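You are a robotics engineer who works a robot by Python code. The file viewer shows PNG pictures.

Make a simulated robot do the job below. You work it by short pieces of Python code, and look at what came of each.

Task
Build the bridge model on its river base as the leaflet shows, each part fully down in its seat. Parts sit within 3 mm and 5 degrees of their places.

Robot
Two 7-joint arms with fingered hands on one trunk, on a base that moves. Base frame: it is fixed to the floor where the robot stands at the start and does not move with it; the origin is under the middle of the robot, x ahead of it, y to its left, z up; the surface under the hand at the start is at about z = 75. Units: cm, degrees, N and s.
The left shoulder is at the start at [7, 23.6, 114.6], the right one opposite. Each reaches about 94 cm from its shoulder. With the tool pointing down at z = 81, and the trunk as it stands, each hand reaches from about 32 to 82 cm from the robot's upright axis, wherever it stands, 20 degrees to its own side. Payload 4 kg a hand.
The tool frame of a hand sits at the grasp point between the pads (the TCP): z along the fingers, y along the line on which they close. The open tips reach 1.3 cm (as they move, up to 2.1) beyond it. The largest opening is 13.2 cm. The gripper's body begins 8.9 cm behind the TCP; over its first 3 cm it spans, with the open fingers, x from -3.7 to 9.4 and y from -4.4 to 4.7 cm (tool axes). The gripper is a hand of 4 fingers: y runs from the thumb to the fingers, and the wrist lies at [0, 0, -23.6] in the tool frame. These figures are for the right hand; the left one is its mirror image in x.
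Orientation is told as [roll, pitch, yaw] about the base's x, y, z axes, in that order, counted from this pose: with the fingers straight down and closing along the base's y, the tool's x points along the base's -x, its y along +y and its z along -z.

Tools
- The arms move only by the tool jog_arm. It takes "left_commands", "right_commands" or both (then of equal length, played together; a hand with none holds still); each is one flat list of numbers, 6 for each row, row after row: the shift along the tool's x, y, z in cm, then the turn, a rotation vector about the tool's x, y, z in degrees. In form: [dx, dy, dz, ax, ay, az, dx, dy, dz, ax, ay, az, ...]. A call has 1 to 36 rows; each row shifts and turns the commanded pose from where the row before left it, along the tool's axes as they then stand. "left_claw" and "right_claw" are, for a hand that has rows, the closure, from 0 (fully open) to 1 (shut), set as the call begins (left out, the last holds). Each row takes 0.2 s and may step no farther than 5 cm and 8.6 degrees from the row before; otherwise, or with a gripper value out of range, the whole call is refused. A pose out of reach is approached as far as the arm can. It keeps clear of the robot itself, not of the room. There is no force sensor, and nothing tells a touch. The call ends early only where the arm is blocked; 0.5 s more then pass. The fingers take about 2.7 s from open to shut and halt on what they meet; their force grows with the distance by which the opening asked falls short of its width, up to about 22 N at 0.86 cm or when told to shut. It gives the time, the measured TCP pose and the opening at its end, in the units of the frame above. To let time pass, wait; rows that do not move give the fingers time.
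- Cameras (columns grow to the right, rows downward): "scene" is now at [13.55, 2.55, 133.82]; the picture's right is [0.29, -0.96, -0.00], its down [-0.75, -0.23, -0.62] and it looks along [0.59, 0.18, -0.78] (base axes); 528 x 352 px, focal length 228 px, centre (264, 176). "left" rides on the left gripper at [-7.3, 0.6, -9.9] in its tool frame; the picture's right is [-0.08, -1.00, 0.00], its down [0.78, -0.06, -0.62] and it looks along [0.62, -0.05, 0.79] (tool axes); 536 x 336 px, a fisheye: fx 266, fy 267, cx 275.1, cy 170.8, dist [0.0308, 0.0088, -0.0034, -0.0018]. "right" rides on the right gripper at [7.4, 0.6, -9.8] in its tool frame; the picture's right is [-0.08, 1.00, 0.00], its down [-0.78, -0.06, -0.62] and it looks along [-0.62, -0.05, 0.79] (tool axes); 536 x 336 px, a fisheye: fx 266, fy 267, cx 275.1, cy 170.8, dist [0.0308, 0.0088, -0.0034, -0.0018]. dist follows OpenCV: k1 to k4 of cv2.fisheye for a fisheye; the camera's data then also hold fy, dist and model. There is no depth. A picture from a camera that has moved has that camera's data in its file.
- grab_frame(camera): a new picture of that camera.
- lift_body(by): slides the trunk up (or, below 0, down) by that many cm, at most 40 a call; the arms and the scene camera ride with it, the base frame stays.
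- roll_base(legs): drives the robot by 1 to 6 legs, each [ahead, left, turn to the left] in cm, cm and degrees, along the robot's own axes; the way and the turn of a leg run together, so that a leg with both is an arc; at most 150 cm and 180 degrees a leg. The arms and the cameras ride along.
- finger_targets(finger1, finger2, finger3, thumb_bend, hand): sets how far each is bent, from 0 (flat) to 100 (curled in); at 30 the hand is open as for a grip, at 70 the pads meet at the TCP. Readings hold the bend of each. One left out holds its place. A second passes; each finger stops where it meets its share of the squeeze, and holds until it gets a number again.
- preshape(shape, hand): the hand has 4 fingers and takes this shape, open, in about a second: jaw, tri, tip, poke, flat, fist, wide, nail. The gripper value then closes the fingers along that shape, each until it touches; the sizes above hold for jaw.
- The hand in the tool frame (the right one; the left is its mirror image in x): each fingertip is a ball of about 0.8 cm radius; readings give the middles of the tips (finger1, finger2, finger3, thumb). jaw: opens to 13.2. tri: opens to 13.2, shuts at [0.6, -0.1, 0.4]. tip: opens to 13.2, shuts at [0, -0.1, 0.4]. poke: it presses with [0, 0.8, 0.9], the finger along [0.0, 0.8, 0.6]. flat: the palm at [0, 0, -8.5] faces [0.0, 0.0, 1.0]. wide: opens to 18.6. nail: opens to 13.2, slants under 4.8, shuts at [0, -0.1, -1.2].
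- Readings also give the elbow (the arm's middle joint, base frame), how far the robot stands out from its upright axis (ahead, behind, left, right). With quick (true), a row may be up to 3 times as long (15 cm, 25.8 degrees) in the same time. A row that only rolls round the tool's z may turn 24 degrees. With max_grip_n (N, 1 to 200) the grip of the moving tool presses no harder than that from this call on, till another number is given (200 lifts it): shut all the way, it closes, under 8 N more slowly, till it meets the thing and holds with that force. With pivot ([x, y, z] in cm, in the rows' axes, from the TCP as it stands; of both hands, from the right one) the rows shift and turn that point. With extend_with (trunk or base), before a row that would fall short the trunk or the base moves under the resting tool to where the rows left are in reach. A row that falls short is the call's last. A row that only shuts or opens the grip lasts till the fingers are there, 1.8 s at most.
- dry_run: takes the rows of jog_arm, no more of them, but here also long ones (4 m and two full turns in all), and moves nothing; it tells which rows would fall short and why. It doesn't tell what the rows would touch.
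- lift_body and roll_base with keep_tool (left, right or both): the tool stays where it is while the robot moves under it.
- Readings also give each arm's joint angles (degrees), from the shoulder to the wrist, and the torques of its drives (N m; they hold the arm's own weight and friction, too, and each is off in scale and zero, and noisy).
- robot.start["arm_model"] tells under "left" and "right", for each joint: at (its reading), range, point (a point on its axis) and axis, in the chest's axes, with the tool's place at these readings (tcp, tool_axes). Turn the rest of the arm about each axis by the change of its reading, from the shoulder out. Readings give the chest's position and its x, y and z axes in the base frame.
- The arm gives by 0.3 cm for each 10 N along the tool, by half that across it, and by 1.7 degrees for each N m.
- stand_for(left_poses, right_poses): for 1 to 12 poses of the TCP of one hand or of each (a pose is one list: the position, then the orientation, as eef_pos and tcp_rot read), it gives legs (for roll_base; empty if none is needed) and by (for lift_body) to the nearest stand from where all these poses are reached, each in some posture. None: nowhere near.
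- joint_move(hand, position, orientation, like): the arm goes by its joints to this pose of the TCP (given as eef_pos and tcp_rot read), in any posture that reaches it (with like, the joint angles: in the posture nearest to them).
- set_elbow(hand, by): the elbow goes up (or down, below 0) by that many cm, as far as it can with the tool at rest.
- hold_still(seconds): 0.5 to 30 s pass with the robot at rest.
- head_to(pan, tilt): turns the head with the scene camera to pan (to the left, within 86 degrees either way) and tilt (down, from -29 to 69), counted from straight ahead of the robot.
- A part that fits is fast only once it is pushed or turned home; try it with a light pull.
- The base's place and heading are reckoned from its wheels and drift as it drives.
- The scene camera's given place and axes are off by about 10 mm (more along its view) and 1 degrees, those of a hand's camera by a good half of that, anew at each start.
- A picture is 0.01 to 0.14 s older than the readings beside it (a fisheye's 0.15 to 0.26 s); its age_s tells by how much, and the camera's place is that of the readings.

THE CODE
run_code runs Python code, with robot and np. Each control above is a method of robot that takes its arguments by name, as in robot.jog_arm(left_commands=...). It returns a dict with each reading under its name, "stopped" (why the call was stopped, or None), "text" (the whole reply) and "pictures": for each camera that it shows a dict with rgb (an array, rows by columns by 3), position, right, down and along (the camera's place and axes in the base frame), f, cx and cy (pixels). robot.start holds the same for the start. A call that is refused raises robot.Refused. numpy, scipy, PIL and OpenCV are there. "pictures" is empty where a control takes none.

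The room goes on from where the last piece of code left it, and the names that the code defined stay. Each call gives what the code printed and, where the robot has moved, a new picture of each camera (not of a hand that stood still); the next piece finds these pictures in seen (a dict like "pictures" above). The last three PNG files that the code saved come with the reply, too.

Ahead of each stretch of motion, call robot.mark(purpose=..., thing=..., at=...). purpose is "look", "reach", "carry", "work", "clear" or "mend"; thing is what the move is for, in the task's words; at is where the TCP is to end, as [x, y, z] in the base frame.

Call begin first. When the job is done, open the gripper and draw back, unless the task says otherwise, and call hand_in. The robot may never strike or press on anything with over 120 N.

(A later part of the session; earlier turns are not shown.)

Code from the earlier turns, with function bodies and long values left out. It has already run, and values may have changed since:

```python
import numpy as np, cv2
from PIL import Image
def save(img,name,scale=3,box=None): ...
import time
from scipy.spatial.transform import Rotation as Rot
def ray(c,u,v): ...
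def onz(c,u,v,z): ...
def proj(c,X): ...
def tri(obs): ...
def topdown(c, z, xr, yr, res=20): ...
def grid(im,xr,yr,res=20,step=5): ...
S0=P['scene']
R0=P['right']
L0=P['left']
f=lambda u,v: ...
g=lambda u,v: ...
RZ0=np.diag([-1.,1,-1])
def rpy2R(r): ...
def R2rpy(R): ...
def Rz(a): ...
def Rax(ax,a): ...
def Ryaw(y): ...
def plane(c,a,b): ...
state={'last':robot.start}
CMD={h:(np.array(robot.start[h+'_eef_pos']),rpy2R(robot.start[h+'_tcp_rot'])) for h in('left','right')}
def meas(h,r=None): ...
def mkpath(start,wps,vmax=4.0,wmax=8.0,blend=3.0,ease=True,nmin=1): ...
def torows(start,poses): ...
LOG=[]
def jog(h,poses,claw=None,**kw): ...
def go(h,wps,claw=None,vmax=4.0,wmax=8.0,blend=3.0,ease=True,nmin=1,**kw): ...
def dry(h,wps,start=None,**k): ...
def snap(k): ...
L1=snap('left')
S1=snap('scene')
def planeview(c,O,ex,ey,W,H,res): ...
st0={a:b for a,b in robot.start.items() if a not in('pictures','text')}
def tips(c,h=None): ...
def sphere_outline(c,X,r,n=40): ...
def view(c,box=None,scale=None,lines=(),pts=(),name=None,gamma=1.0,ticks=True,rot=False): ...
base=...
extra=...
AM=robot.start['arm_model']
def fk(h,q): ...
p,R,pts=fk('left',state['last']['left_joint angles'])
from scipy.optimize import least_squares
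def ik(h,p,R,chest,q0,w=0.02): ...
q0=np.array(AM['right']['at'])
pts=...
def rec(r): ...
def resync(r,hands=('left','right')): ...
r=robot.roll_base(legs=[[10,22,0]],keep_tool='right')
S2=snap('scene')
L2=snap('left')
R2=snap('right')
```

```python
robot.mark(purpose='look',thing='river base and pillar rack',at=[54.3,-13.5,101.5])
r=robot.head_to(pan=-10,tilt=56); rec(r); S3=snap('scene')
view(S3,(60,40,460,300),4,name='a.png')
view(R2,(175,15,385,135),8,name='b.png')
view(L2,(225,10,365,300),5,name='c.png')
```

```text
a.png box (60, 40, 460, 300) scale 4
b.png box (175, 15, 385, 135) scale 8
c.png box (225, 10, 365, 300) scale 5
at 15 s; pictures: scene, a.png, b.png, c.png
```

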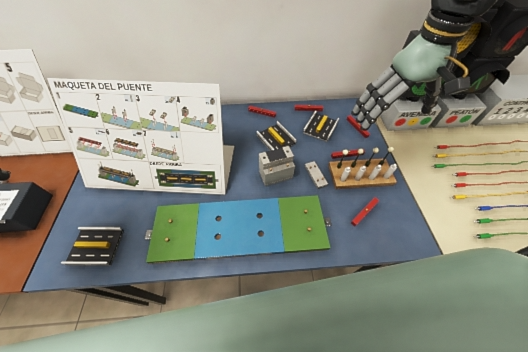

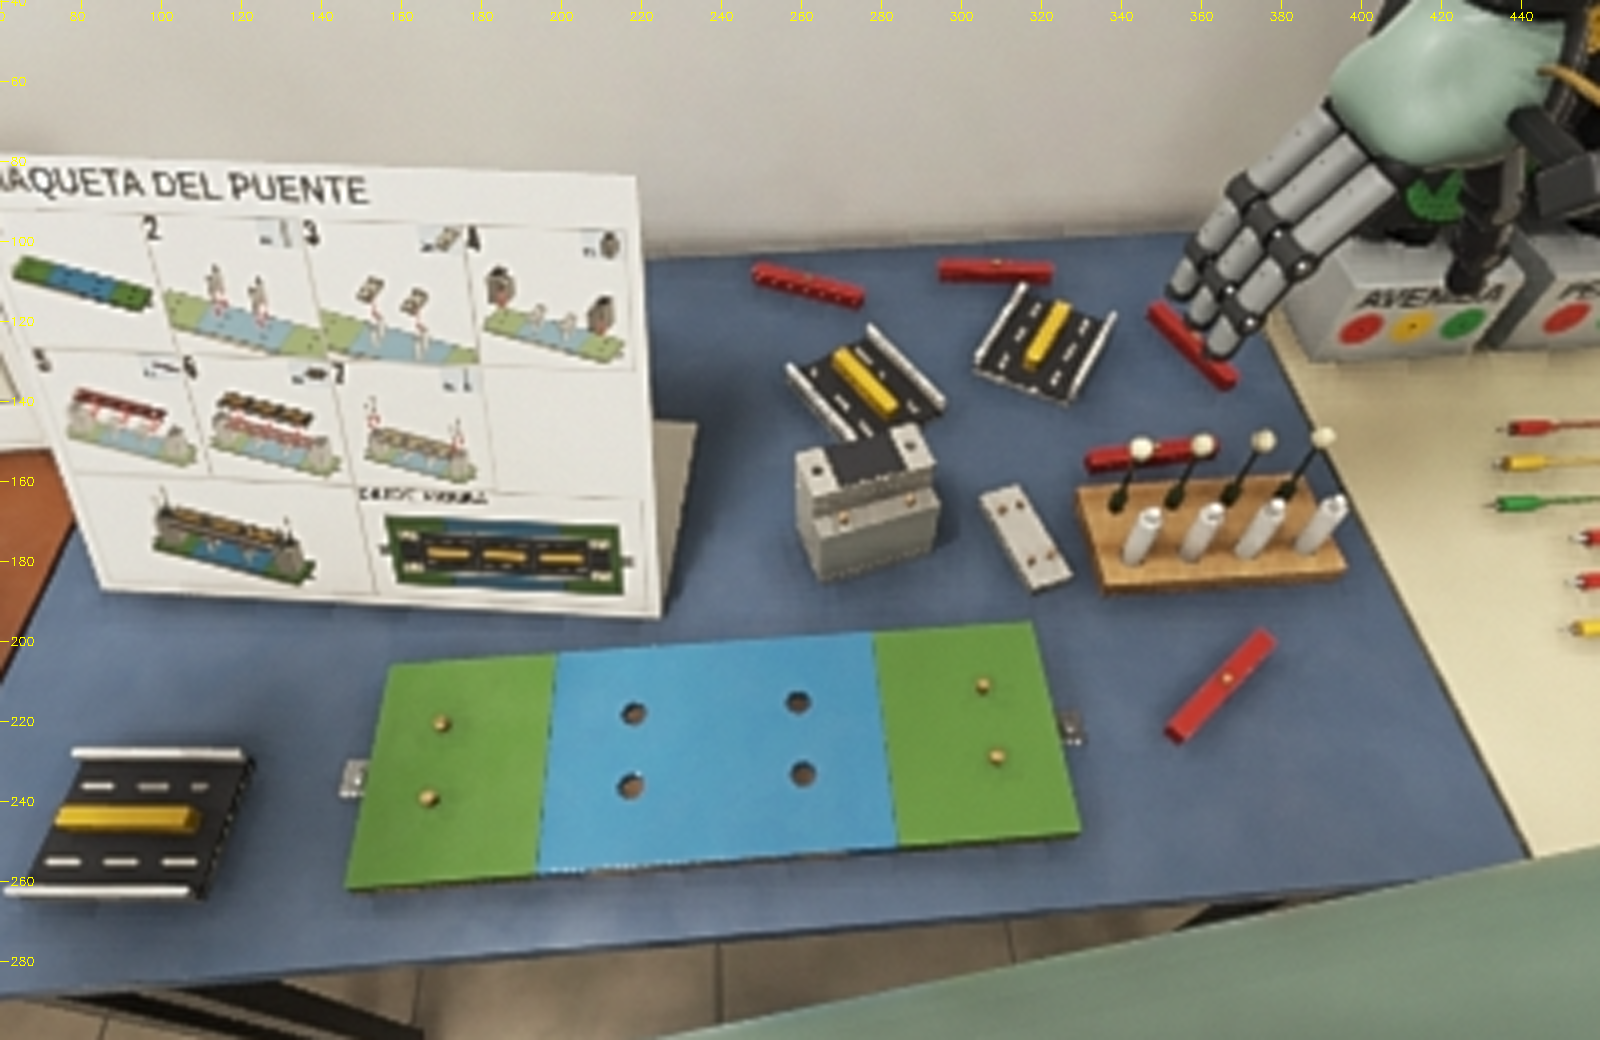

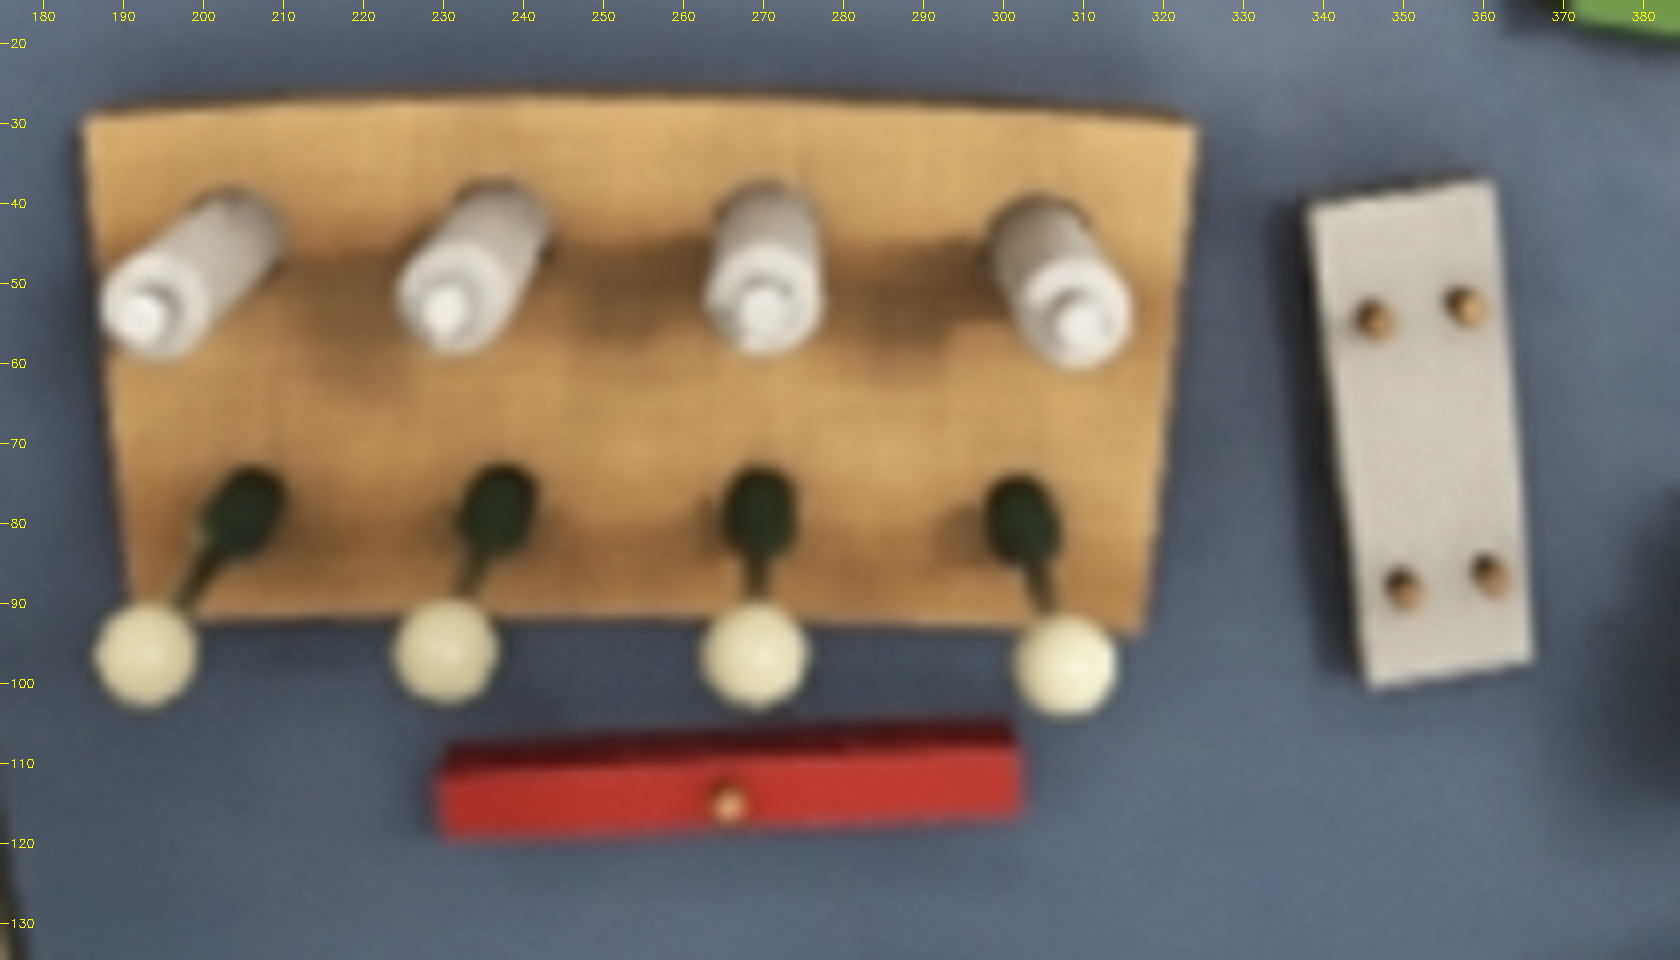

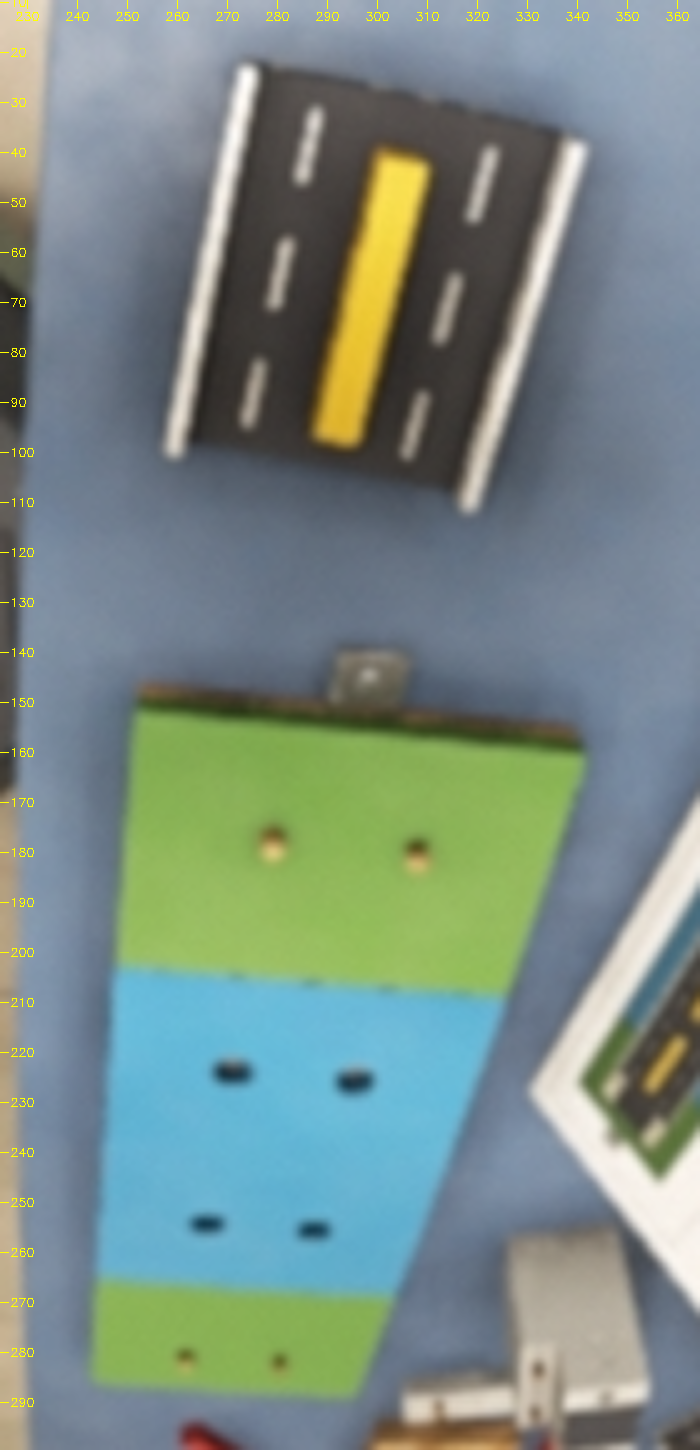

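```python
PAR={};PRI={}
def setp(n,v,s=None):
    PAR[n]=float(v)
    if s is not None: PRI[n]=(float(v),s)
AX6=['x','y','z','a','b','c']
for k in('left','right','scene'):
    for a in AX6: setp('cam_%s.%s'%(k,a),0,(1.0 if k=='scene' else 0.6))
STAND={0:np.array([0,0.]),1:np.array([10,21.3])}
for s in(0,1):
    for a in 'xyc': setp('st%d.%s'%(s,a),0,0.5)
for c in(S0,R0,L0,L1,S1): c['stand']=0
cur={'stand':1}
def standT(s):
    R=Rz(PAR['st%d.c'%s]); o=np.r_[STAND[s],0]
    return R,o-R@o+np.array([PAR['st%d.x'%s],PAR['st%d.y'%s],0])
def rv2R(v):
    v=np.radians(v); t=np.sqrt(v@v)
    K=np.array([[0,-v[2],v[1]],[v[2],0,-v[0]],[-v[1],v[0],0]])
    return np.eye(3)+K if t<1e-9 else np.eye(3)+np.sin(t)/t*K+(1-np.cos(t))/t**2*K@K
def Rz(a):
    a=np.radians(a); return np.array([[np.cos(a),-np.sin(a),0],[np.sin(a),np.cos(a),0],[0,0,1]])
def picT(c):
    Rs,ts=standT(c.get('stand',1))
    j=c.get('jit')
    if j and j+'.x' in PAR:
        o=Rs@np.array(c['position'])+ts; Rj=rv2R(np.array([PAR[j+'.'+a] for a in 'abc']))
        ts=Rj@(ts-o)+o+np.array([PAR[j+'.'+a] for a in 'xyz']); Rs=Rj@Rs
    return Rs,ts
def cam(c):
    if 'Rn' not in c:
        U,_,V=np.linalg.svd(np.array([c['right'],c['down'],c['along']]).T); c['Rn']=U@V
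    d=np.array([PAR['cam_%s.%s'%(c['name'],a)] for a in AX6]); Rs,ts=picT(c)
    R=Rs@c['Rn']@rv2R(d[3:]); o=dict(c); o['position']=Rs@(np.array(c['position'])+c['Rn']@d[:3])+ts
    o['right'],o['down'],o['along']=R.T; return o
def toolT(c,h):
    k='_tool'+h
    if k not in c: c[k]=(np.array(c['state'][h+'_eef_pos']),rpy2R(c['state'][h+'_tcp_rot']))
    p,R=c[k]; Rs,ts=picT(c) if c['name']==h else standT(c.get('stand',1)); return Rs@p+ts,Rs@R
def solve(free,obs,loss='soft_l1',fs=1.0,verbose=True,nfev=30):
    free=list(free); pr=[n for n in free if n in PRI]
    def res(x):
        for n,v in zip(free,x): PAR[n]=v
        r=np.concatenate([o() for o in obs]) if obs else np.zeros(0)
        if loss: r=np.sign(r)*np.sqrt(np.log1p((r/(2*fs))**2))*2*fs
        return np.r_[r,[(PAR[n]-PRI[n][0])/PRI[n][1] for n in pr]]
    x0=np.array([PAR[n] for n in free])
    def jac(x):
        r0=res(x); J=np.zeros((len(r0),len(x)))
        for i in range(len(x)):
            y=x.copy(); y[i]+=1e-4; J[:,i]=(res(y)-r0)/1e-4
        res(x); return J
    s=least_squares(res,x0,jac,max_nfev=nfev,xtol=1e-6,ftol=1e-5); res(s.x)
    C=np.linalg.pinv(s.jac.T@s.jac); sd=dict(zip(free,np.sqrt(np.abs(np.diag(C)))))
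    if verbose:
        print('rms %.2f n %d'%(np.sqrt(np.mean(s.fun**2)),len(s.fun)))
        grp={}
        for n in free:
            if not n.startswith('j_') and not n.startswith('P_'): grp.setdefault(n.split('.')[0],[]).append('%s=%.2f(%.2f)'%(n.split('.')[1],PAR[n],sd[n]))
        for k,v in grp.items(): print('  ',k,' '.join(v))
    return sd
def names(pre,ax=AX6): return [pre+'.'+a for a in ax]
z=lambda box,s:(lambda u,v:((u+.5)/s-.5+box[0],(v+.5)/s-.5+box[1]))
a3=z((60,40),4);c2=z((225,10),5);b2=z((175,15),8)
PT=[(S0,f,dict(pRN=(896,903),pRF=(920,843),pLN=(460,740),pLF=(496,693),hRN=(732,845),hRF=(761,791),hLN=(600,795),hLF=(633,745),cNL=(376,775),cFL=(491,643),cFR=(999,814),cNR=(935,996),l0=(1165,693),l1=(1229,713),l2=(1296,733),l3=(1364,753),lf=(700,688),g0=(1156,937),g2=(1318,637))),
(S3,a3,dict(pLF=(441,722),pLN=(429,798),pRF=(982,685),pRN=(997,756),hLF=(634,713),hLN=(630,786),hRF=(798,702),hRN=(803,773),cFL=(390,665),cNL=(347,888),cFR=(1030,622),cNR=(1080,831),l0=(1141,448),l1=(1202,444),l2=(1263,440),l3=(1324,436),lf=(661,616),g0=(1227,678),lf2=(103,588))),
(L0,g,dict(pLN=(490,45),pRN=(1304,229),pRF=(1346,130),hLN=(798,80),hRN=(1058,142),hRF=(1094,29),cNL=(400,150),cNR=(1324,339),cFR=(1444,68),g0=(1548,254))),
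(L1,g,dict(cFL=(921,44),cFR=(38,230),hRF=(175,62),pRF=(12,148),lf=(457,146),lf2=(1417,243))),
(L2,c2,dict(pLN=(273,848),pLF=(418,860),pRN=(186,1358),pRF=(280,1363),hLN=(232,1072),hLF=(354,1081),hRN=(207,1223),hRF=(314,1230),cNL=(135,712),cFL=(586,757),cNR=(92,1382),cFR=(357,1397),lf=(528,1088))),
(R0,g,dict(hRF=(1435,22),hLF=(1574,79),cFR=(1108,50),l0=(917,293),l1=(800,289),l2=(684,288),l3=(573,289),lf=(1505,203),g2=(668,537))),
(R2,b2,dict(l0=(1066,666),l1=(755,655),l2=(446,651),l3=(146,655)))]
pn=sorted({k for _,_,d in PT for k in d})
for k in pn:
    X,_=tri([(c,*m(*d[k])) for c,m,d in PT if k in d])
    for a,v in zip('xyz',X): setp('P_%s.%s'%(k,a),v)
getP=lambda k:np.array([PAR['P_%s.%s'%(k,a)] for a in 'xyz'])
def ptobs(c,m,d,s=0.5):
    uv=np.array([m(*d[k]) for k in d]); return lambda:((proj(cam(c),[getP(k) for k in d])-uv)/s).ravel()
def tipobs(c,uvs,s=1.0):
    h=c['name']; idx=list(uvs); uv=np.array([uvs[i] for i in idx]); T=np.array(c['state'][h+'_fingertips'])[idx]
    def o():
        p,R=toolT(c,h); return ((proj(cam(c),p+T@R.T)-uv)/s).ravel()
    return o
OB0=[ptobs(*x) for x in PT]
TO=[tipobs(R0,{3:(139,155),0:(423.5,96),1:(415,137),2:(407,172)}),tipobs(L1,{3:(417,168),0:(137.5,108),1:(145,148),2:(153,182)})]
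fr=names('cam_left')+names('cam_right')+names('cam_scene')+names('st0','xyc')+[n for k in pn for n in names('P_'+k,'xyz')]
sd=solve(fr,OB0+TO)
for k in pn: print(k,np.round(getP(k),2),np.round([sd['P_%s.%s'%(k,a)] for a in 'xyz'],2))
print([np.round(o(),1) for o in TO])
```

```text
rms 0.50 n 197
   cam_left x=-0.79(0.05) y=0.08(0.04) z=-0.70(0.05) a=-0.12(0.07) b=0.90(0.09) c=-0.56(0.07)
   cam_right x=-0.02(0.07) y=0.65(0.06) z=-0.25(0.06) a=-0.44(0.22) b=0.36(0.21) c=0.06(0.13)
   cam_scene x=0.88(0.26) y=0.61(0.38) z=-0.89(0.12) a=0.42(0.33) b=-0.19(0.19) c=0.53(0.11)
   st0 x=0.03(0.03) y=-0.17(0.08) c=0.03(0.07)
cFL [55.67 43.98 76.84] [0.09 0.05 0.14]
cFR [50.97 -0.73 76.64] [0.09 0.08 0.1 ]
cNL [40.85 45.48 76.65] [0.07 0.06 0.11]
cNR [36.08  0.83 76.63] [0.09 0.12 0.15]
g0 [ 44.14 -12.44  76.87] [0.11 0.15 0.17]
g2 [ 77.12 -24.39  75.66] [1.2  0.48 1.34]
hLF [48.91 27.59 76.7 ] [0.09 0.1  0.13]
hLN [44.03 28.22 76.71] [0.07 0.06 0.14]
hRF [47.82 16.69 76.61] [0.07 0.08 0.1 ]
hRN [42.85 17.26 76.59] [0.08 0.09 0.15]
l0 [ 59.2  -10.11  84.02] [0.13 0.07 0.23]
l1 [ 58.75 -14.48  83.96] [0.15 0.08 0.27]
l2 [ 58.26 -18.83  83.99] [0.17 0.11 0.32]
l3 [ 57.78 -23.17  84.02] [0.18 0.17 0.36]
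lf [56.84 25.35 75.41] [0.09 0.08 0.12]
lf2 [67.89 67.25 74.48] [1.29 1.2  1.4 ]
pLF [50.28 40.08 77.52] [0.09 0.09 0.14]
pLN [45.31 40.57 77.45] [0.07 0.06 0.12]
pRF [46.52  4.18 77.12] [0.08 0.12 0.12]
pRN [41.49  4.7  77.1 ] [0.09 0.11 0.15]
[array([ 0.1,  1.1, -0.5,  0.2,  0.8, -0.5, -0.3, -1.2]), array([-1.2,  1.2, -0.1, -0.1, -1.3,  0.8,  0.4, -1.3])]
at 15 s; pictures: none, as the robot has not moved
```

```python
class DD:
    def __init__(s,t): s.t=t
    def __getattr__(s,k): return PAR['D_%s.%s'%(s.t,k)]
def dims(t,**k):
    for a,(v,s) in k.items(): setp('D_%s.%s'%(t,a),v,s)
def dn(t,*only): return [n for n in PAR if n.startswith('D_'+t+'.') and (not only or n.split('.')[1] in only)]
# primitives: ('box',lo,hi) ('cyl',x,y,z0,z1,r) ('sph',x,y,z,r) ('circ',x,y,z,r) ('line',p,q)
def G_base(D):
    p=[('box',(-D.W/2,-D.L/2,-D.H),(D.W/2,D.L/2,0),'top')]
    for s in(-1,1):
        p.append(('line',(-D.W/2,s*D.b,0),(D.W/2,s*D.b,0)))
        for t in(-1,1): p+= [('circ',t*D.hx,s*D.hy,0,D.hr),('cyl',t*D.hx,s*D.py,0,D.ph,D.pr)]
    return p
def G_pillar(D): return [('cyl',0,0,-D.L,0,D.r),('cyl',0,0,0,D.h2,D.r2)]
def G_rack(D): return [('box',(-D.W/2,-D.L/2,-D.H),(D.W/2,D.L/2,0),'top')]
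def G_lamp(D): return [('sph',0,0,0,D.R),('cyl',0,0,-D.a,-D.R*.9,D.r),('cyl',0,0,-D.b,-D.a,D.r2),('cyl',0,0,-D.c,-D.b,D.r3)]
def G_cap(D): return [('box',(-D.L/2,-D.W/2,-D.H),(D.L/2,D.W/2,0))]+[('cyl',s*D.px,t*D.py,0,D.ph,D.pr) for s in(-1,1) for t in(-1,1)]
def G_girder(D): return [('box',(-D.W/2,-D.L/2,-D.H),(D.W/2,D.L/2,0)),('cyl',0,0,0,D.ph,D.pr)]
GEO=dict(base=G_base,pillar=G_pillar,rack=G_rack,lamp=G_lamp,cap=G_cap,girder=G_girder)
dims('base',W=(15,.3),L=(45,.3),H=(1.6,.2),b=(11,.3),hx=(2.5,.1),hy=(5.5,.2),hr=(.85,.2),py=(18,.2),ph=(.7,.3),pr=(.35,.1))
dims('pillar',L=(6,1.5),r=(.8,.2),r2=(.4,.2),h2=(.6,.3))
dims('rack',W=(9,1),L=(17.6,1),H=(1.6,.5))
dims('lamp',R=(.7,.2),r=(.22,.1),a=(6,1),r2=(.55,.2),b=(7.4,1),r3=(.35,.1),c=(8.2,1))
dims('cap',L=(9,.5),W=(3.2,.3),H=(1.2,.4),px=(2.5,.1),py=(.8,.2),ph=(.6,.3),pr=(.3,.1))
dims('girder',L=(10.8,.5),W=(1.3,.3),H=(1.5,.4),ph=(.5,.3),pr=(.3,.1))
OBJ={}
def obj(n,t,pose,frame='world',tilt=None):
    OBJ[n]=(t,frame)
    for a,v in zip(AX6,pose): setp(n+'.'+a,v); PRI.pop(n+'.'+a,None)
    if tilt:
        for a in 'ab': PRI[n+'.'+a]=(PAR[n+'.'+a],tilt)
def pose6(n): return np.array([PAR[n+'.'+a] for a in AX6])
def localT(n):
    v=pose6(n); return v[:3],rv2R(np.array([v[3],v[4],0]))@Rz(v[5])
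def objT(n,c=None):
    p,R=localT(n); fr=OBJ[n][1]
    if fr=='world': return p,R
    if fr in('left','right'): q,Q=toolT(c,fr); Q=Q@RZ0
    else: q,Q=objT(fr,c)
    return q+Q@p,Q@R
def geom(n): t=OBJ[n][0]; return GEO[t](DD(t))
TH=np.linspace(0,2*np.pi,25)[:-1]+.05; CS,SN=np.cos(TH),np.sin(TH)
BE=[(ax,s,t) for ax in range(3) for s in(0,1) for t in(0,1)]
def lsamp(p,q,n):
    p=np.array(p,float);q=np.array(q,float); t=((np.arange(n)+.5)/n*.9+.05)[:,None]; return p+(q-p)*t,np.tile(q-p,(n,1))
def csamp(x,y,z,r): return np.stack([x+r*CS,y+r*SN,z+0*CS],1),np.stack([-SN,CS,0*CS],1)
def samples(prims,o):
    P_,T_,K_=[],[],[]
    def add(s,k): P_.append(s[0]);T_.append(s[1]);K_.extend([k]*len(s[0]))
    for i,p in enumerate(prims):
        if p[0]=='box':
            B=np.array([p[1],p[2]],float)
            for ax,s,t in BE:
                u,v=[a for a in range(3) if a!=ax]
                if len(p)>3 and p[3]=='top' and not(ax<2 and t==1): continue
                a=B[0].copy(); a[u]=B[s][u]; a[v]=B[t][v]; b=a.copy(); b[ax]=B[1][ax]
                add(lsamp(a,b,8 if ax==2 else 16),(i,'v' if ax==2 else ('top' if t else 'bot')))
        elif p[0]=='line': add(lsamp(p[1],p[2],p[3] if len(p)>3 else 12),(i,'line'))
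        elif p[0]=='circ': add(csamp(*p[1:5]),(i,'circ'))
        elif p[0]=='cyl':
            _,x,y,z0,z1,r=p[:6]; d=o[:2]-[x,y]; D=np.hypot(*d); a0=np.arctan2(d[1],d[0]); da=np.arccos(min(r/D,.999))
            for s in(-1,1):
                a=a0+s*da; add(lsamp((x+r*np.cos(a),y+r*np.sin(a),z0),(x+r*np.cos(a),y+r*np.sin(a),z1),10),(i,'side'))
            add(csamp(x,y,z1,r),(i,'top')); add(csamp(x,y,z0,r),(i,'bot'))
        elif p[0]=='sph':
            X=np.array(p[1:4],float); r=p[4]; d=X-o; D=np.linalg.norm(d); d=d/D
            a=np.cross(d,[.01,.02,1.]); a/=np.linalg.norm(a); b=np.cross(d,a); rr=r*np.sqrt(1-(r/D)**2)
            add((X-d*r*r/D+rr*(CS[:,None]*a+SN[:,None]*b),-SN[:,None]*a+CS[:,None]*b),(i,'sph'))
    return np.concatenate(P_),np.concatenate(T_),K_
def hit(prims,o,X,eps=0.02):
    d=X-o; Ln=np.linalg.norm(d,axis=1); tmax=1-0.06/Ln; out=np.zeros(len(X),bool)
    with np.errstate(all='ignore'):
        for p in prims:
            if p[0]=='box':
                t1=(np.array(p[1])+eps-o)/d;t2=(np.array(p[2])-eps-o)/d; a=np.minimum(t1,t2).max(1);b=np.maximum(t1,t2).min(1)
            elif p[0]=='cyl':
                _,x,y,z0,z1,r=p[:6]; e=o[:2]-[x,y]; A=(d[:,:2]**2).sum(1);Bq=d[:,:2]@e;Cq=e@e-(r-eps)**2; q=np.sqrt(Bq**2-A*Cq)
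                t1=(z0+eps-o[2])/d[:,2];t2=(z1-eps-o[2])/d[:,2]; a=np.maximum((-Bq-q)/A,np.minimum(t1,t2)); b=np.minimum((-Bq+q)/A,np.maximum(t1,t2))
            elif p[0]=='sph':
                e=o-np.array(p[1:4]);A=Ln**2;Bq=d@e;q=np.sqrt(Bq**2-A*(e@e-(p[4]-eps)**2)); a=(-Bq-q)/A;b=(-Bq+q)/A
            else: continue
            out|=(a<b)&(a<tmax)&(b>0)
    return out
def handprims(c,h,grow=0.12):
    T=np.array(c['state'][h+'_fingertips']); pr=[]
    for i,t in enumerate(T):
        sg=-1 if i==3 else 1
        root=np.array([t[0] if i==3 else np.sign(t[0])*2.3*(abs(t[0])>1.6),sg*2.6,-9.])
        if i==0: root[0]=2.3*(1 if h=='right' else -1)
        if i==2: root[0]=-2.3*(1 if h=='right' else -1)
        if i==1: root[0]=0
        v=t-root; Ln=np.linalg.norm(v); nrm=np.array([0,v[2],-v[1]])/Ln*sg; bul=np.sqrt(max(5.7**2-(Ln/2)**2,0))*.8
        for s in np.linspace(0,1,22):
            q=root+v*s+nrm*bul*4*s*(1-s); pr.append(('sph',*q,0.85+grow+0.5*min(1,(1-s)*4)))
    return pr
def objsamples(n,c,cc=None):
    cc=cc or cam(c); p,R=objT(n,c); X,T,K=samples(geom(n),R.T@(cc['position']-p)); return X@R.T+p,T@R.T,K
def visible(n,c,others=(),cc=None,hands=('left','right')):
    cc=cc or cam(c); X,T,K=objsamples(n,c,cc); o=cc['position']; ok=np.ones(len(X),bool)
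    for m in set([n,*others]):
        p,R=objT(m,c); ok&=~hit(geom(m),R.T@(o-p),(X-p)@R,eps=0.02 if m==n else 0.0)
    for h in hands:
        p,R=toolT(c,h); ok&=~hit(handprims(c,h),R.T@(o-p),(X-p)@R)
    uv=proj(cc,X); H,W=c['rgb'].shape[:2]
    ok&=(uv[:,0]>4)&(uv[:,0]<W-5)&(uv[:,1]>4)&(uv[:,1]<H-5)&((X-o)@cc['along']>0)
    return X,T,K,uv,ok
from scipy.ndimage import map_coordinates, gaussian_filter1d
def edgeobs(n,c,others=(),W=2.5,thr=4,sel=None,sig=0.4,minsep=1.8):
    cc=cam(c); X,T,K,uv,ok=visible(n,c,others,cc)
    t=proj(cc,X+T/np.linalg.norm(T,axis=1)[:,None]*1e-3)-uv; t/=np.linalg.norm(t,axis=1)[:,None]+1e-12; nr=np.stack([-t[:,1],t[:,0]],1)
    vis=ok.copy()
    if sel: ok&=np.array([bool(sel(k,x)) for k,x in zip(K,X)])
    keep=[]
    for i in np.where(ok)[0]:   # thin out, and drop samples with a parallel model edge too near
        if keep and np.linalg.norm(uv[i]-uv[keep[-1]])<1.2: continue
        d=uv[vis]-uv[i]; dn_=np.abs(d@nr[i]); dt=np.abs(d@t[i]); par=np.abs(nr[vis]@nr[i])>.8
        if np.any(par&(dt<2.5)&(dn_>0.6+0.25*dt)&(dn_<minsep)): continue
        keep.append(i)
    idx=np.array(keep,int)
    if len(idx)==0: return None
    s=np.arange(-W-2,W+2.01,.25); img=c['rgb'].astype(float); prof=0
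    for k in(-.7,0,.7):
        q=uv[idx,None]+s[None,:,None]*nr[idx,None]+k*t[idx,None]
        prof=prof+np.stack([map_coordinates(img[...,ch],[q[...,1],q[...,0]],order=1,mode='nearest') for ch in range(3)],-1)/3
    gm=np.linalg.norm(gaussian_filter1d(prof,2.2,axis=1,order=1,mode='nearest'),axis=2)*4/np.sqrt(3)
    off=[];good=[]
    for j in range(len(idx)):
        gq=gm[j]; pk=[k for k in range(8,len(s)-8) if gq[k]>=gq[k-1] and gq[k]>gq[k+1] and gq[k]>thr]
        if not pk: continue
        k=max(pk,key=lambda k:np.sqrt(gq[k])*np.exp(-.5*(s[k]/(.6*W))**2))
        off.append(s[k]+.25*.5*(gq[k-1]-gq[k+1])/(gq[k-1]-2*gq[k]+gq[k+1])); good.append(j)
    if not good: return None
    idx=idx[good]; N=nr[idx]; M=uv[idx]+np.array(off)[:,None]*N
    def o():
        cc=cam(c); return ((proj(cc,objsamples(n,c,cc)[0][idx])-M)*N).sum(1)/sig
    o.M=M;o.n=n;o.c=c;o.idx=idx;o.K=[K[i] for i in idx]; return o
def fit(pairs,free,extra=(),Ws=(3,2,1.5),verbose=True,**k):
    for it,W in enumerate(Ws):
        ob=[]
        for pr in pairs:
            kk=dict(k); kk.update(pr[3] if len(pr)>3 else {})
            o=edgeobs(pr[0],pr[1],pr[2] if len(pr)>2 else (),W=W,**kk)
            if o: ob.append(o)
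        sd=solve(free,ob+list(extra),verbose=verbose and it==len(Ws)-1,nfev=8)
    return ob
def show(c,ns,name,box=None,scale=None,obs=(),gamma=.8,pad=15,others=(),pts=(),ret=False):
    cc=cam(c); U=[]
    for n in ns:
        X,T,K,uv,ok=visible(n,c,list(ns)+list(others),cc); U.append(uv[ok])
    U=np.concatenate(U) if U else np.zeros((0,2))
    if box is None: box=(*(U.min(0)-pad),*(U.max(0)+pad))
    H,W=c['rgb'].shape[:2]; box=(max(0,int(box[0])),max(0,int(box[1])),min(W,int(box[2])),min(H,int(box[3])))
    scale=scale or max(1,min(10,int(min(1400/(box[2]-box[0]),1000/(box[3]-box[1])))))
    im=view(cc,box,scale,gamma=gamma,pts=pts); Tf=lambda uv:np.round(((uv-box[:2]+.5)*scale-.5)*16).astype(int)
    for q in Tf(U): cv2.circle(im,tuple(int(x) for x in q),24,(0,255,255),-1,cv2.LINE_AA,4)
    for o in obs:
        if o.c is c:
            for q in Tf(o.M): cv2.circle(im,tuple(int(x) for x in q),16,(255,0,255),-1,cv2.LINE_AA,4)
    if ret: return im
    Image.fromarray(im).save(name); print(name,'box',box,'scale',scale)
obj('base','base',[45.9,22.4,76.65,0,0,-5.9])
obj('rack','rack',[56.3,-16.4,76.6,0,0,-5.9])
for i in range(4):
    X=getP('l%d'%i); obj('lamp%d'%i,'lamp',[*X,0,0,0])
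    Y=onz(cam(R2),*b2(*[(1075,312),(764,298),(452,297),(157,307)][i]),80.6); obj('pil%d'%i,'pillar',[*Y,0,0,0])
obj('cap0','cap',[*onz(cam(R2),*b2(1420,435),76.2),0,0,6])
obj('gir0','girder',[44.1,-12.4,76.5,0,0,28]); obj('gir1','girder',[*onz(cam(R2),*b2(730,791),76.5),0,0,-3])
rackset=['rack']+['lamp%d'%i for i in range(4)]+['pil%d'%i for i in range(4)]
show(R2,rackset+['cap0','gir1'],'a.png'); show(S3,rackset+['cap0','gir1','gir0'],'b.png')
```

```text
a.png box (171, 11, 378, 133) scale 6
b.png box (290, 131, 409, 240) scale 9
at 15 s; pictures: a.png, b.png
```

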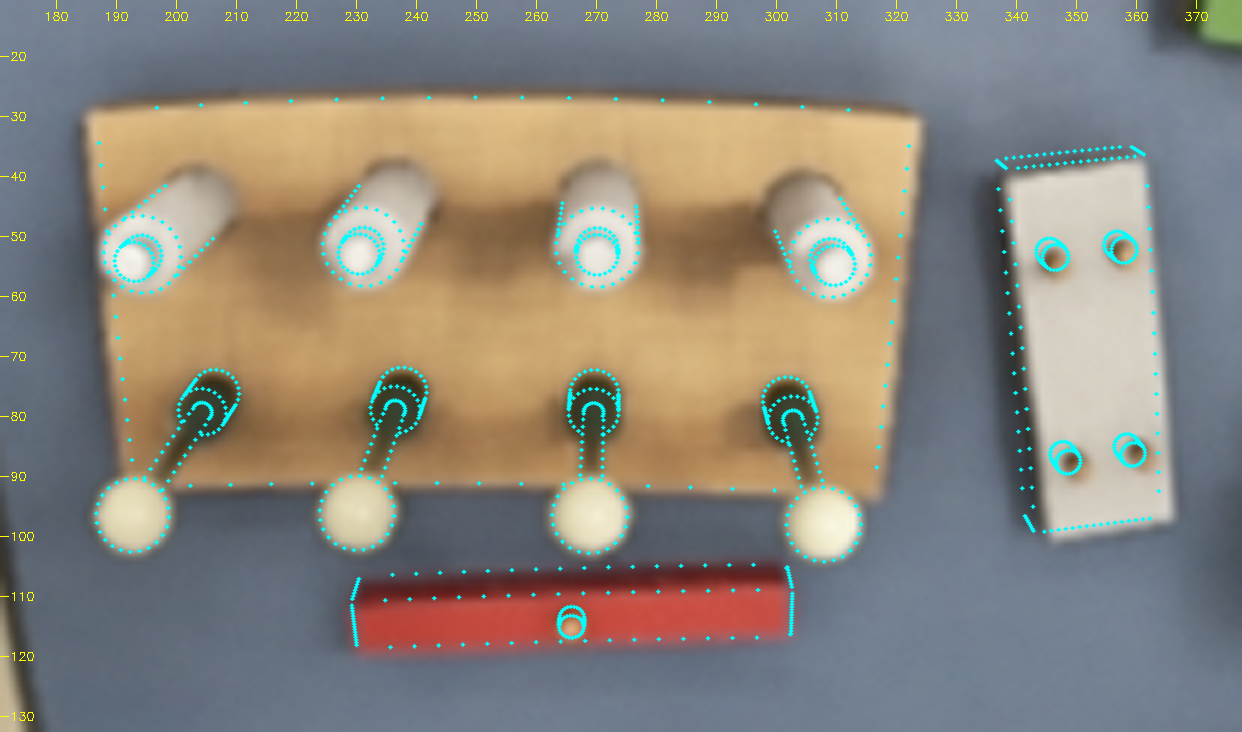

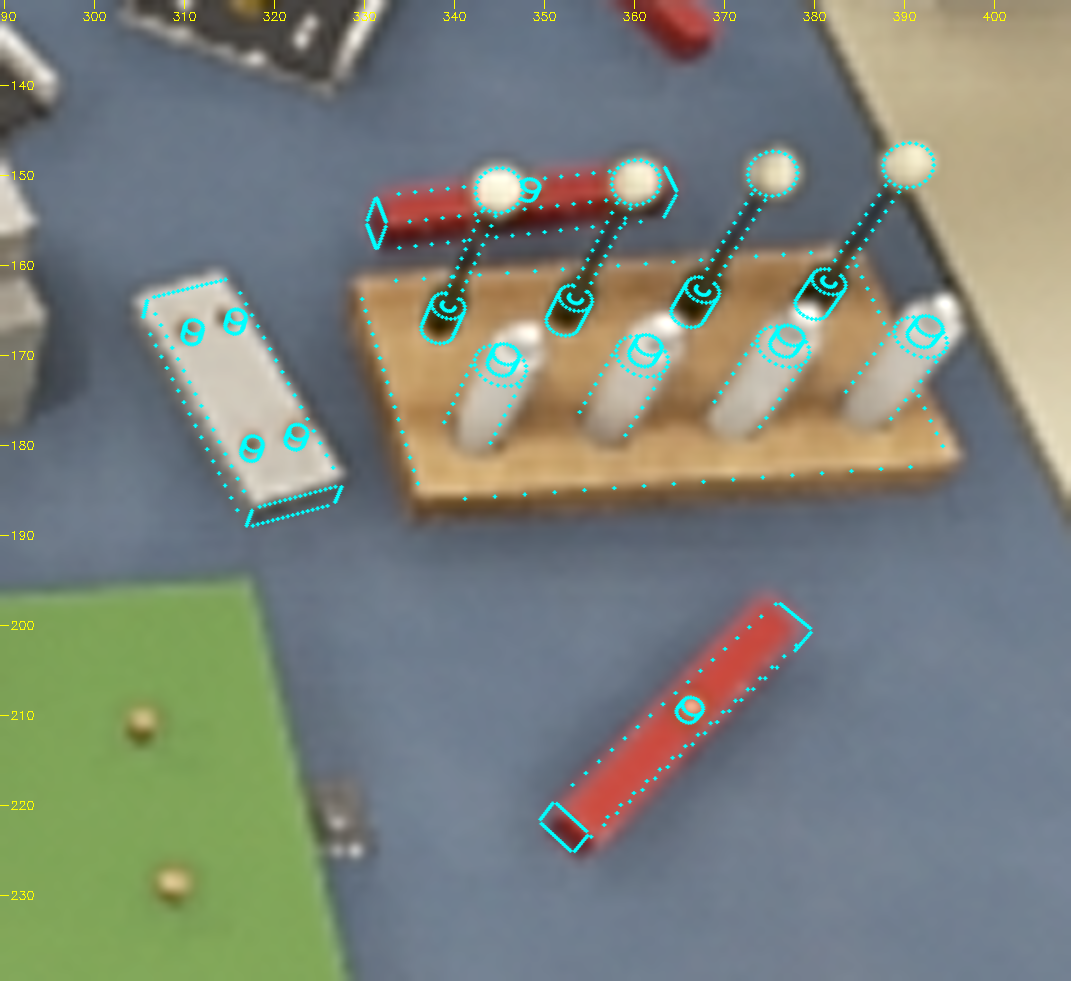

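```python
for i in range(4):
    Y=onz(cam(R2),*b2(*[(1075,312),(764,298),(452,297),(157,307)][i]),81.7); obj('pil%d'%i,'pillar',[*Y,0,0,0])
PAR['gir0.c']=31;PAR['cap0.x']+=.15;PAR['cap0.y']+=.15;PAR['D_rack.L']=18.2
CAMS=names('cam_left')+names('cam_right')+names('cam_scene')
def rackoc(): return ['rack']+['lamp%d'%i for i in range(4)]+['pil%d'%i for i in range(4)]
above=lambda z0:(lambda k,x:x[2]>z0)
pairs=[('base',c) for c in(S0,S3,S2,L0,L1,L2,R0,R2)]
for c in(S0,S3,S2,R0,R2):
    pairs+=[(n,c,rackset,dict(sel=above(76.3 if n=='rack' else 77))) for n in rackset]+[('cap0',c),('gir1',c,rackset)]
pairs+=[('gir0',c) for c in(S0,S2,S3,L0)]
fr=CAMS+names('st0','xyc')+names('base','xyzc')+dn('base','W','L','b','hx','hy','hr','py')+names('rack','xyzc')+dn('rack','W','L')+dn('pillar','r','r2','h2')+dn('lamp','R','a','r2')+dn('cap','L','W','px','py')+dn('girder','L','W')
for n in rackset[1:]: fr+=names(n,'xyz')
for n in('cap0','gir0','gir1'): fr+=names(n,'xyzc')
t=time.time(); ob=fit(pairs,fr,TO); print(time.time()-t)
show(R2,rackset+['cap0','gir1'],'a.png',obs=ob); show(S3,rackset+['cap0','gir1','gir0'],'b.png',obs=ob); show(L2,['base'],'c.png',obs=ob)
```

```text
rms 0.76 n 3664
   cam_left x=-0.50(0.03) y=0.12(0.03) z=-0.71(0.02) a=-0.07(0.02) b=0.59(0.04) c=-0.62(0.02)
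   cam_right x=-0.05(0.03) y=0.75(0.03) z=-0.22(0.04) a=-0.22(0.07) b=0.28(0.04) c=0.13(0.03)
   cam_scene x=0.74(0.05) y=0.65(0.07) z=-0.65(0.03) a=0.41(0.06) b=-0.01(0.04) c=0.52(0.03)
   st0 x=0.02(0.01) y=-0.17(0.02) c=0.05(0.02)
   base x=45.90(0.01) y=22.37(0.01) z=76.63(0.03) c=-6.19(0.03)
   D_base W=14.99(0.01) L=44.98(0.02) b=10.99(0.01) hx=2.51(0.01) hy=5.49(0.01) hr=0.79(0.00) py=18.01(0.01)
   rack x=56.27(0.03) y=-16.48(0.02) z=76.73(0.04) c=-6.26(0.08)
   D_rack W=9.07(0.02) L=18.04(0.02)
   D_pillar r=0.78(0.00) r2=0.30(0.01) h2=0.87(0.04)
   D_lamp R=0.69(0.00) a=5.78(0.03) r2=0.64(0.01)
   D_cap L=9.03(0.02) W=3.24(0.02) px=2.51(0.01) py=0.80(0.01)
   D_girder L=10.79(0.02) W=1.43(0.01)
   lamp0 x=59.24(0.03) y=-10.17(0.02) z=83.89(0.05)
   lamp1 x=58.77(0.03) y=-14.54(0.02) z=83.85(0.05)
   lamp2 x=58.27(0.03) y=-18.88(0.03) z=83.91(0.06)
   lamp3 x=57.82(0.03) y=-23.26(0.03) z=83.84(0.06)
   pil0 x=54.67(0.02) y=-9.65(0.02) z=81.63(0.06)
   pil1 x=54.20(0.03) y=-14.03(0.02) z=81.56(0.07)
   pil2 x=53.68(0.03) y=-18.35(0.03) z=81.70(0.07)
   pil3 x=53.21(0.03) y=-22.76(0.03) z=81.58(0.08)
   cap0 x=58.50(0.02) y=-2.83(0.02) z=76.18(0.04) c=8.65(0.13)
   gir0 x=44.10(0.02) y=-12.41(0.03) z=76.35(0.04) c=31.33(0.11)
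   gir1 x=64.54(0.03) y=-15.62(0.03) z=76.38(0.05) c=-1.86(0.13)
58.51239037513733
a.png box (170, 11, 380, 134) scale 6
b.png box (289, 131, 410, 241) scale 9
c.png box (228, 137, 351, 304) scale 5
at 15 s; pictures: a.png, b.png, c.png
```

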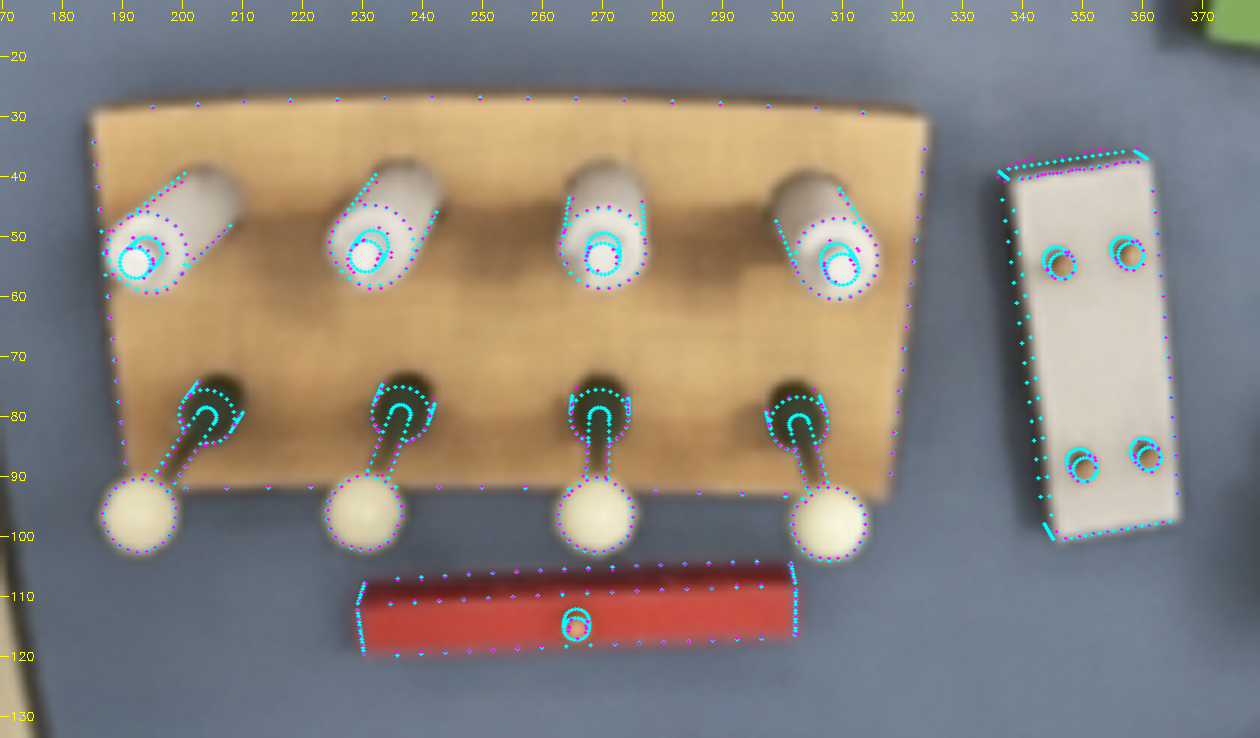

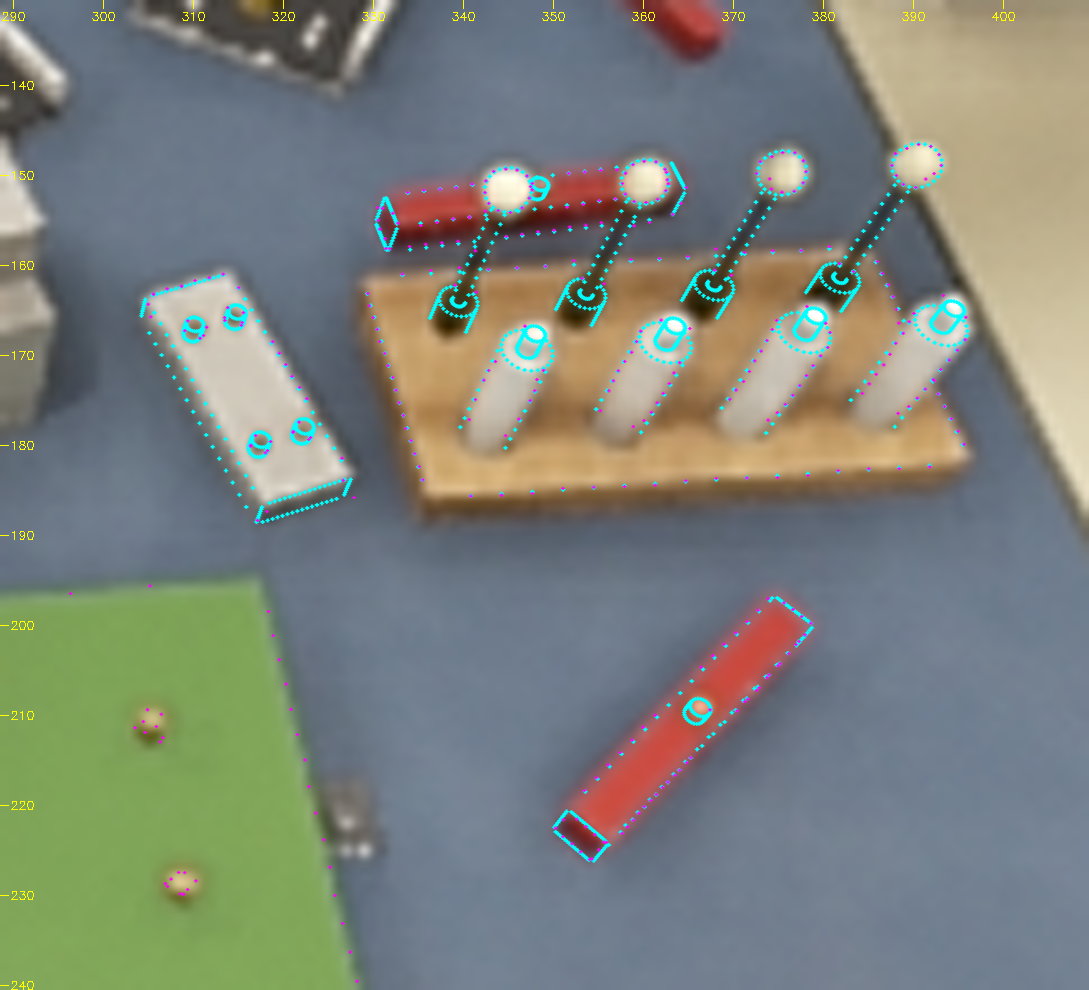

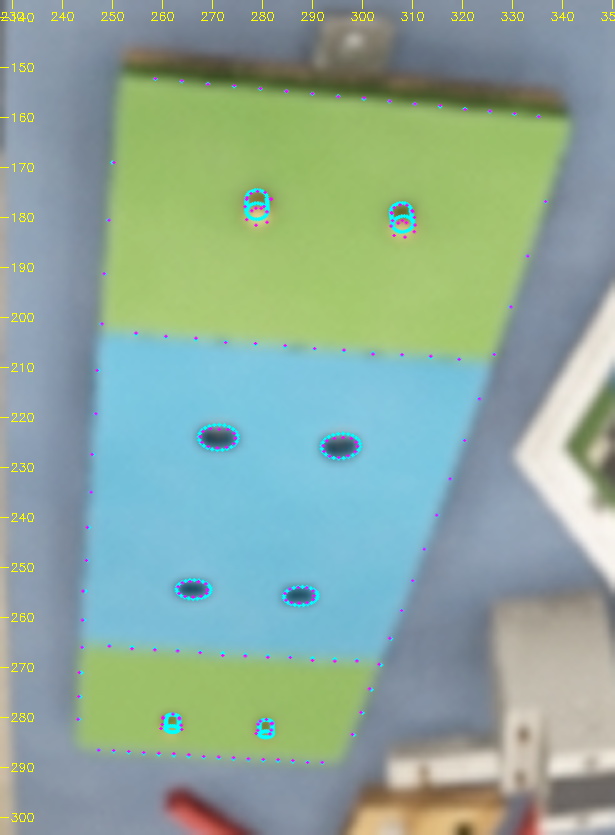

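```python
robot.mark(purpose='reach',thing='pillar 1',at=[54.7,-9.6,81.0])
r=robot.preshape(shape='tip',hand='right'); rec(r); print(r['right_fingertips'],r['right_bend'],r['right_width'])
r=go('right',[([54.7,-9.6,89],Ryaw(-6))],claw=0.77,vmax=2.0)
print(r['right_fingertips'],r['right_bend'],r['right_width'])
R3=snap('right');S4=snap('scene')
view(S4,(310,40,470,200),6,name='a.png',gamma=.7)
show(R3,rackset+['cap0','gir1'],'b.png',box=(0,0,536,336),scale=3,gamma=.6)
```

```text
[[2.31, 10.1, -1.07], [0.0, 7.44, 0.5], [-2.24, 10.05, -1.15], [-0.06, -7.61, 0.35]] [3.0, 30.0, 3.0, 25.0] 13.21
right t=18.9 pos [54.65 -9.71 89.05] rot [-0.4, 0.2, -5.6] err [-0.05 -0.11  0.05] [-0.4  0.2  0.4] w 3.0 stopped None
[[2.32, 10.24, -1.17], [0.02, 2.17, 0.52], [-2.35, 10.18, -1.19], [0.02, -2.52, 0.4]] [1.0, 61.0, 1.0, 61.0] 3.0
a.png box (310, 40, 470, 200) scale 6
b.png box (0, 0, 536, 336) scale 3
at 19 s; pictures: scene, right, a.png, b.png
```

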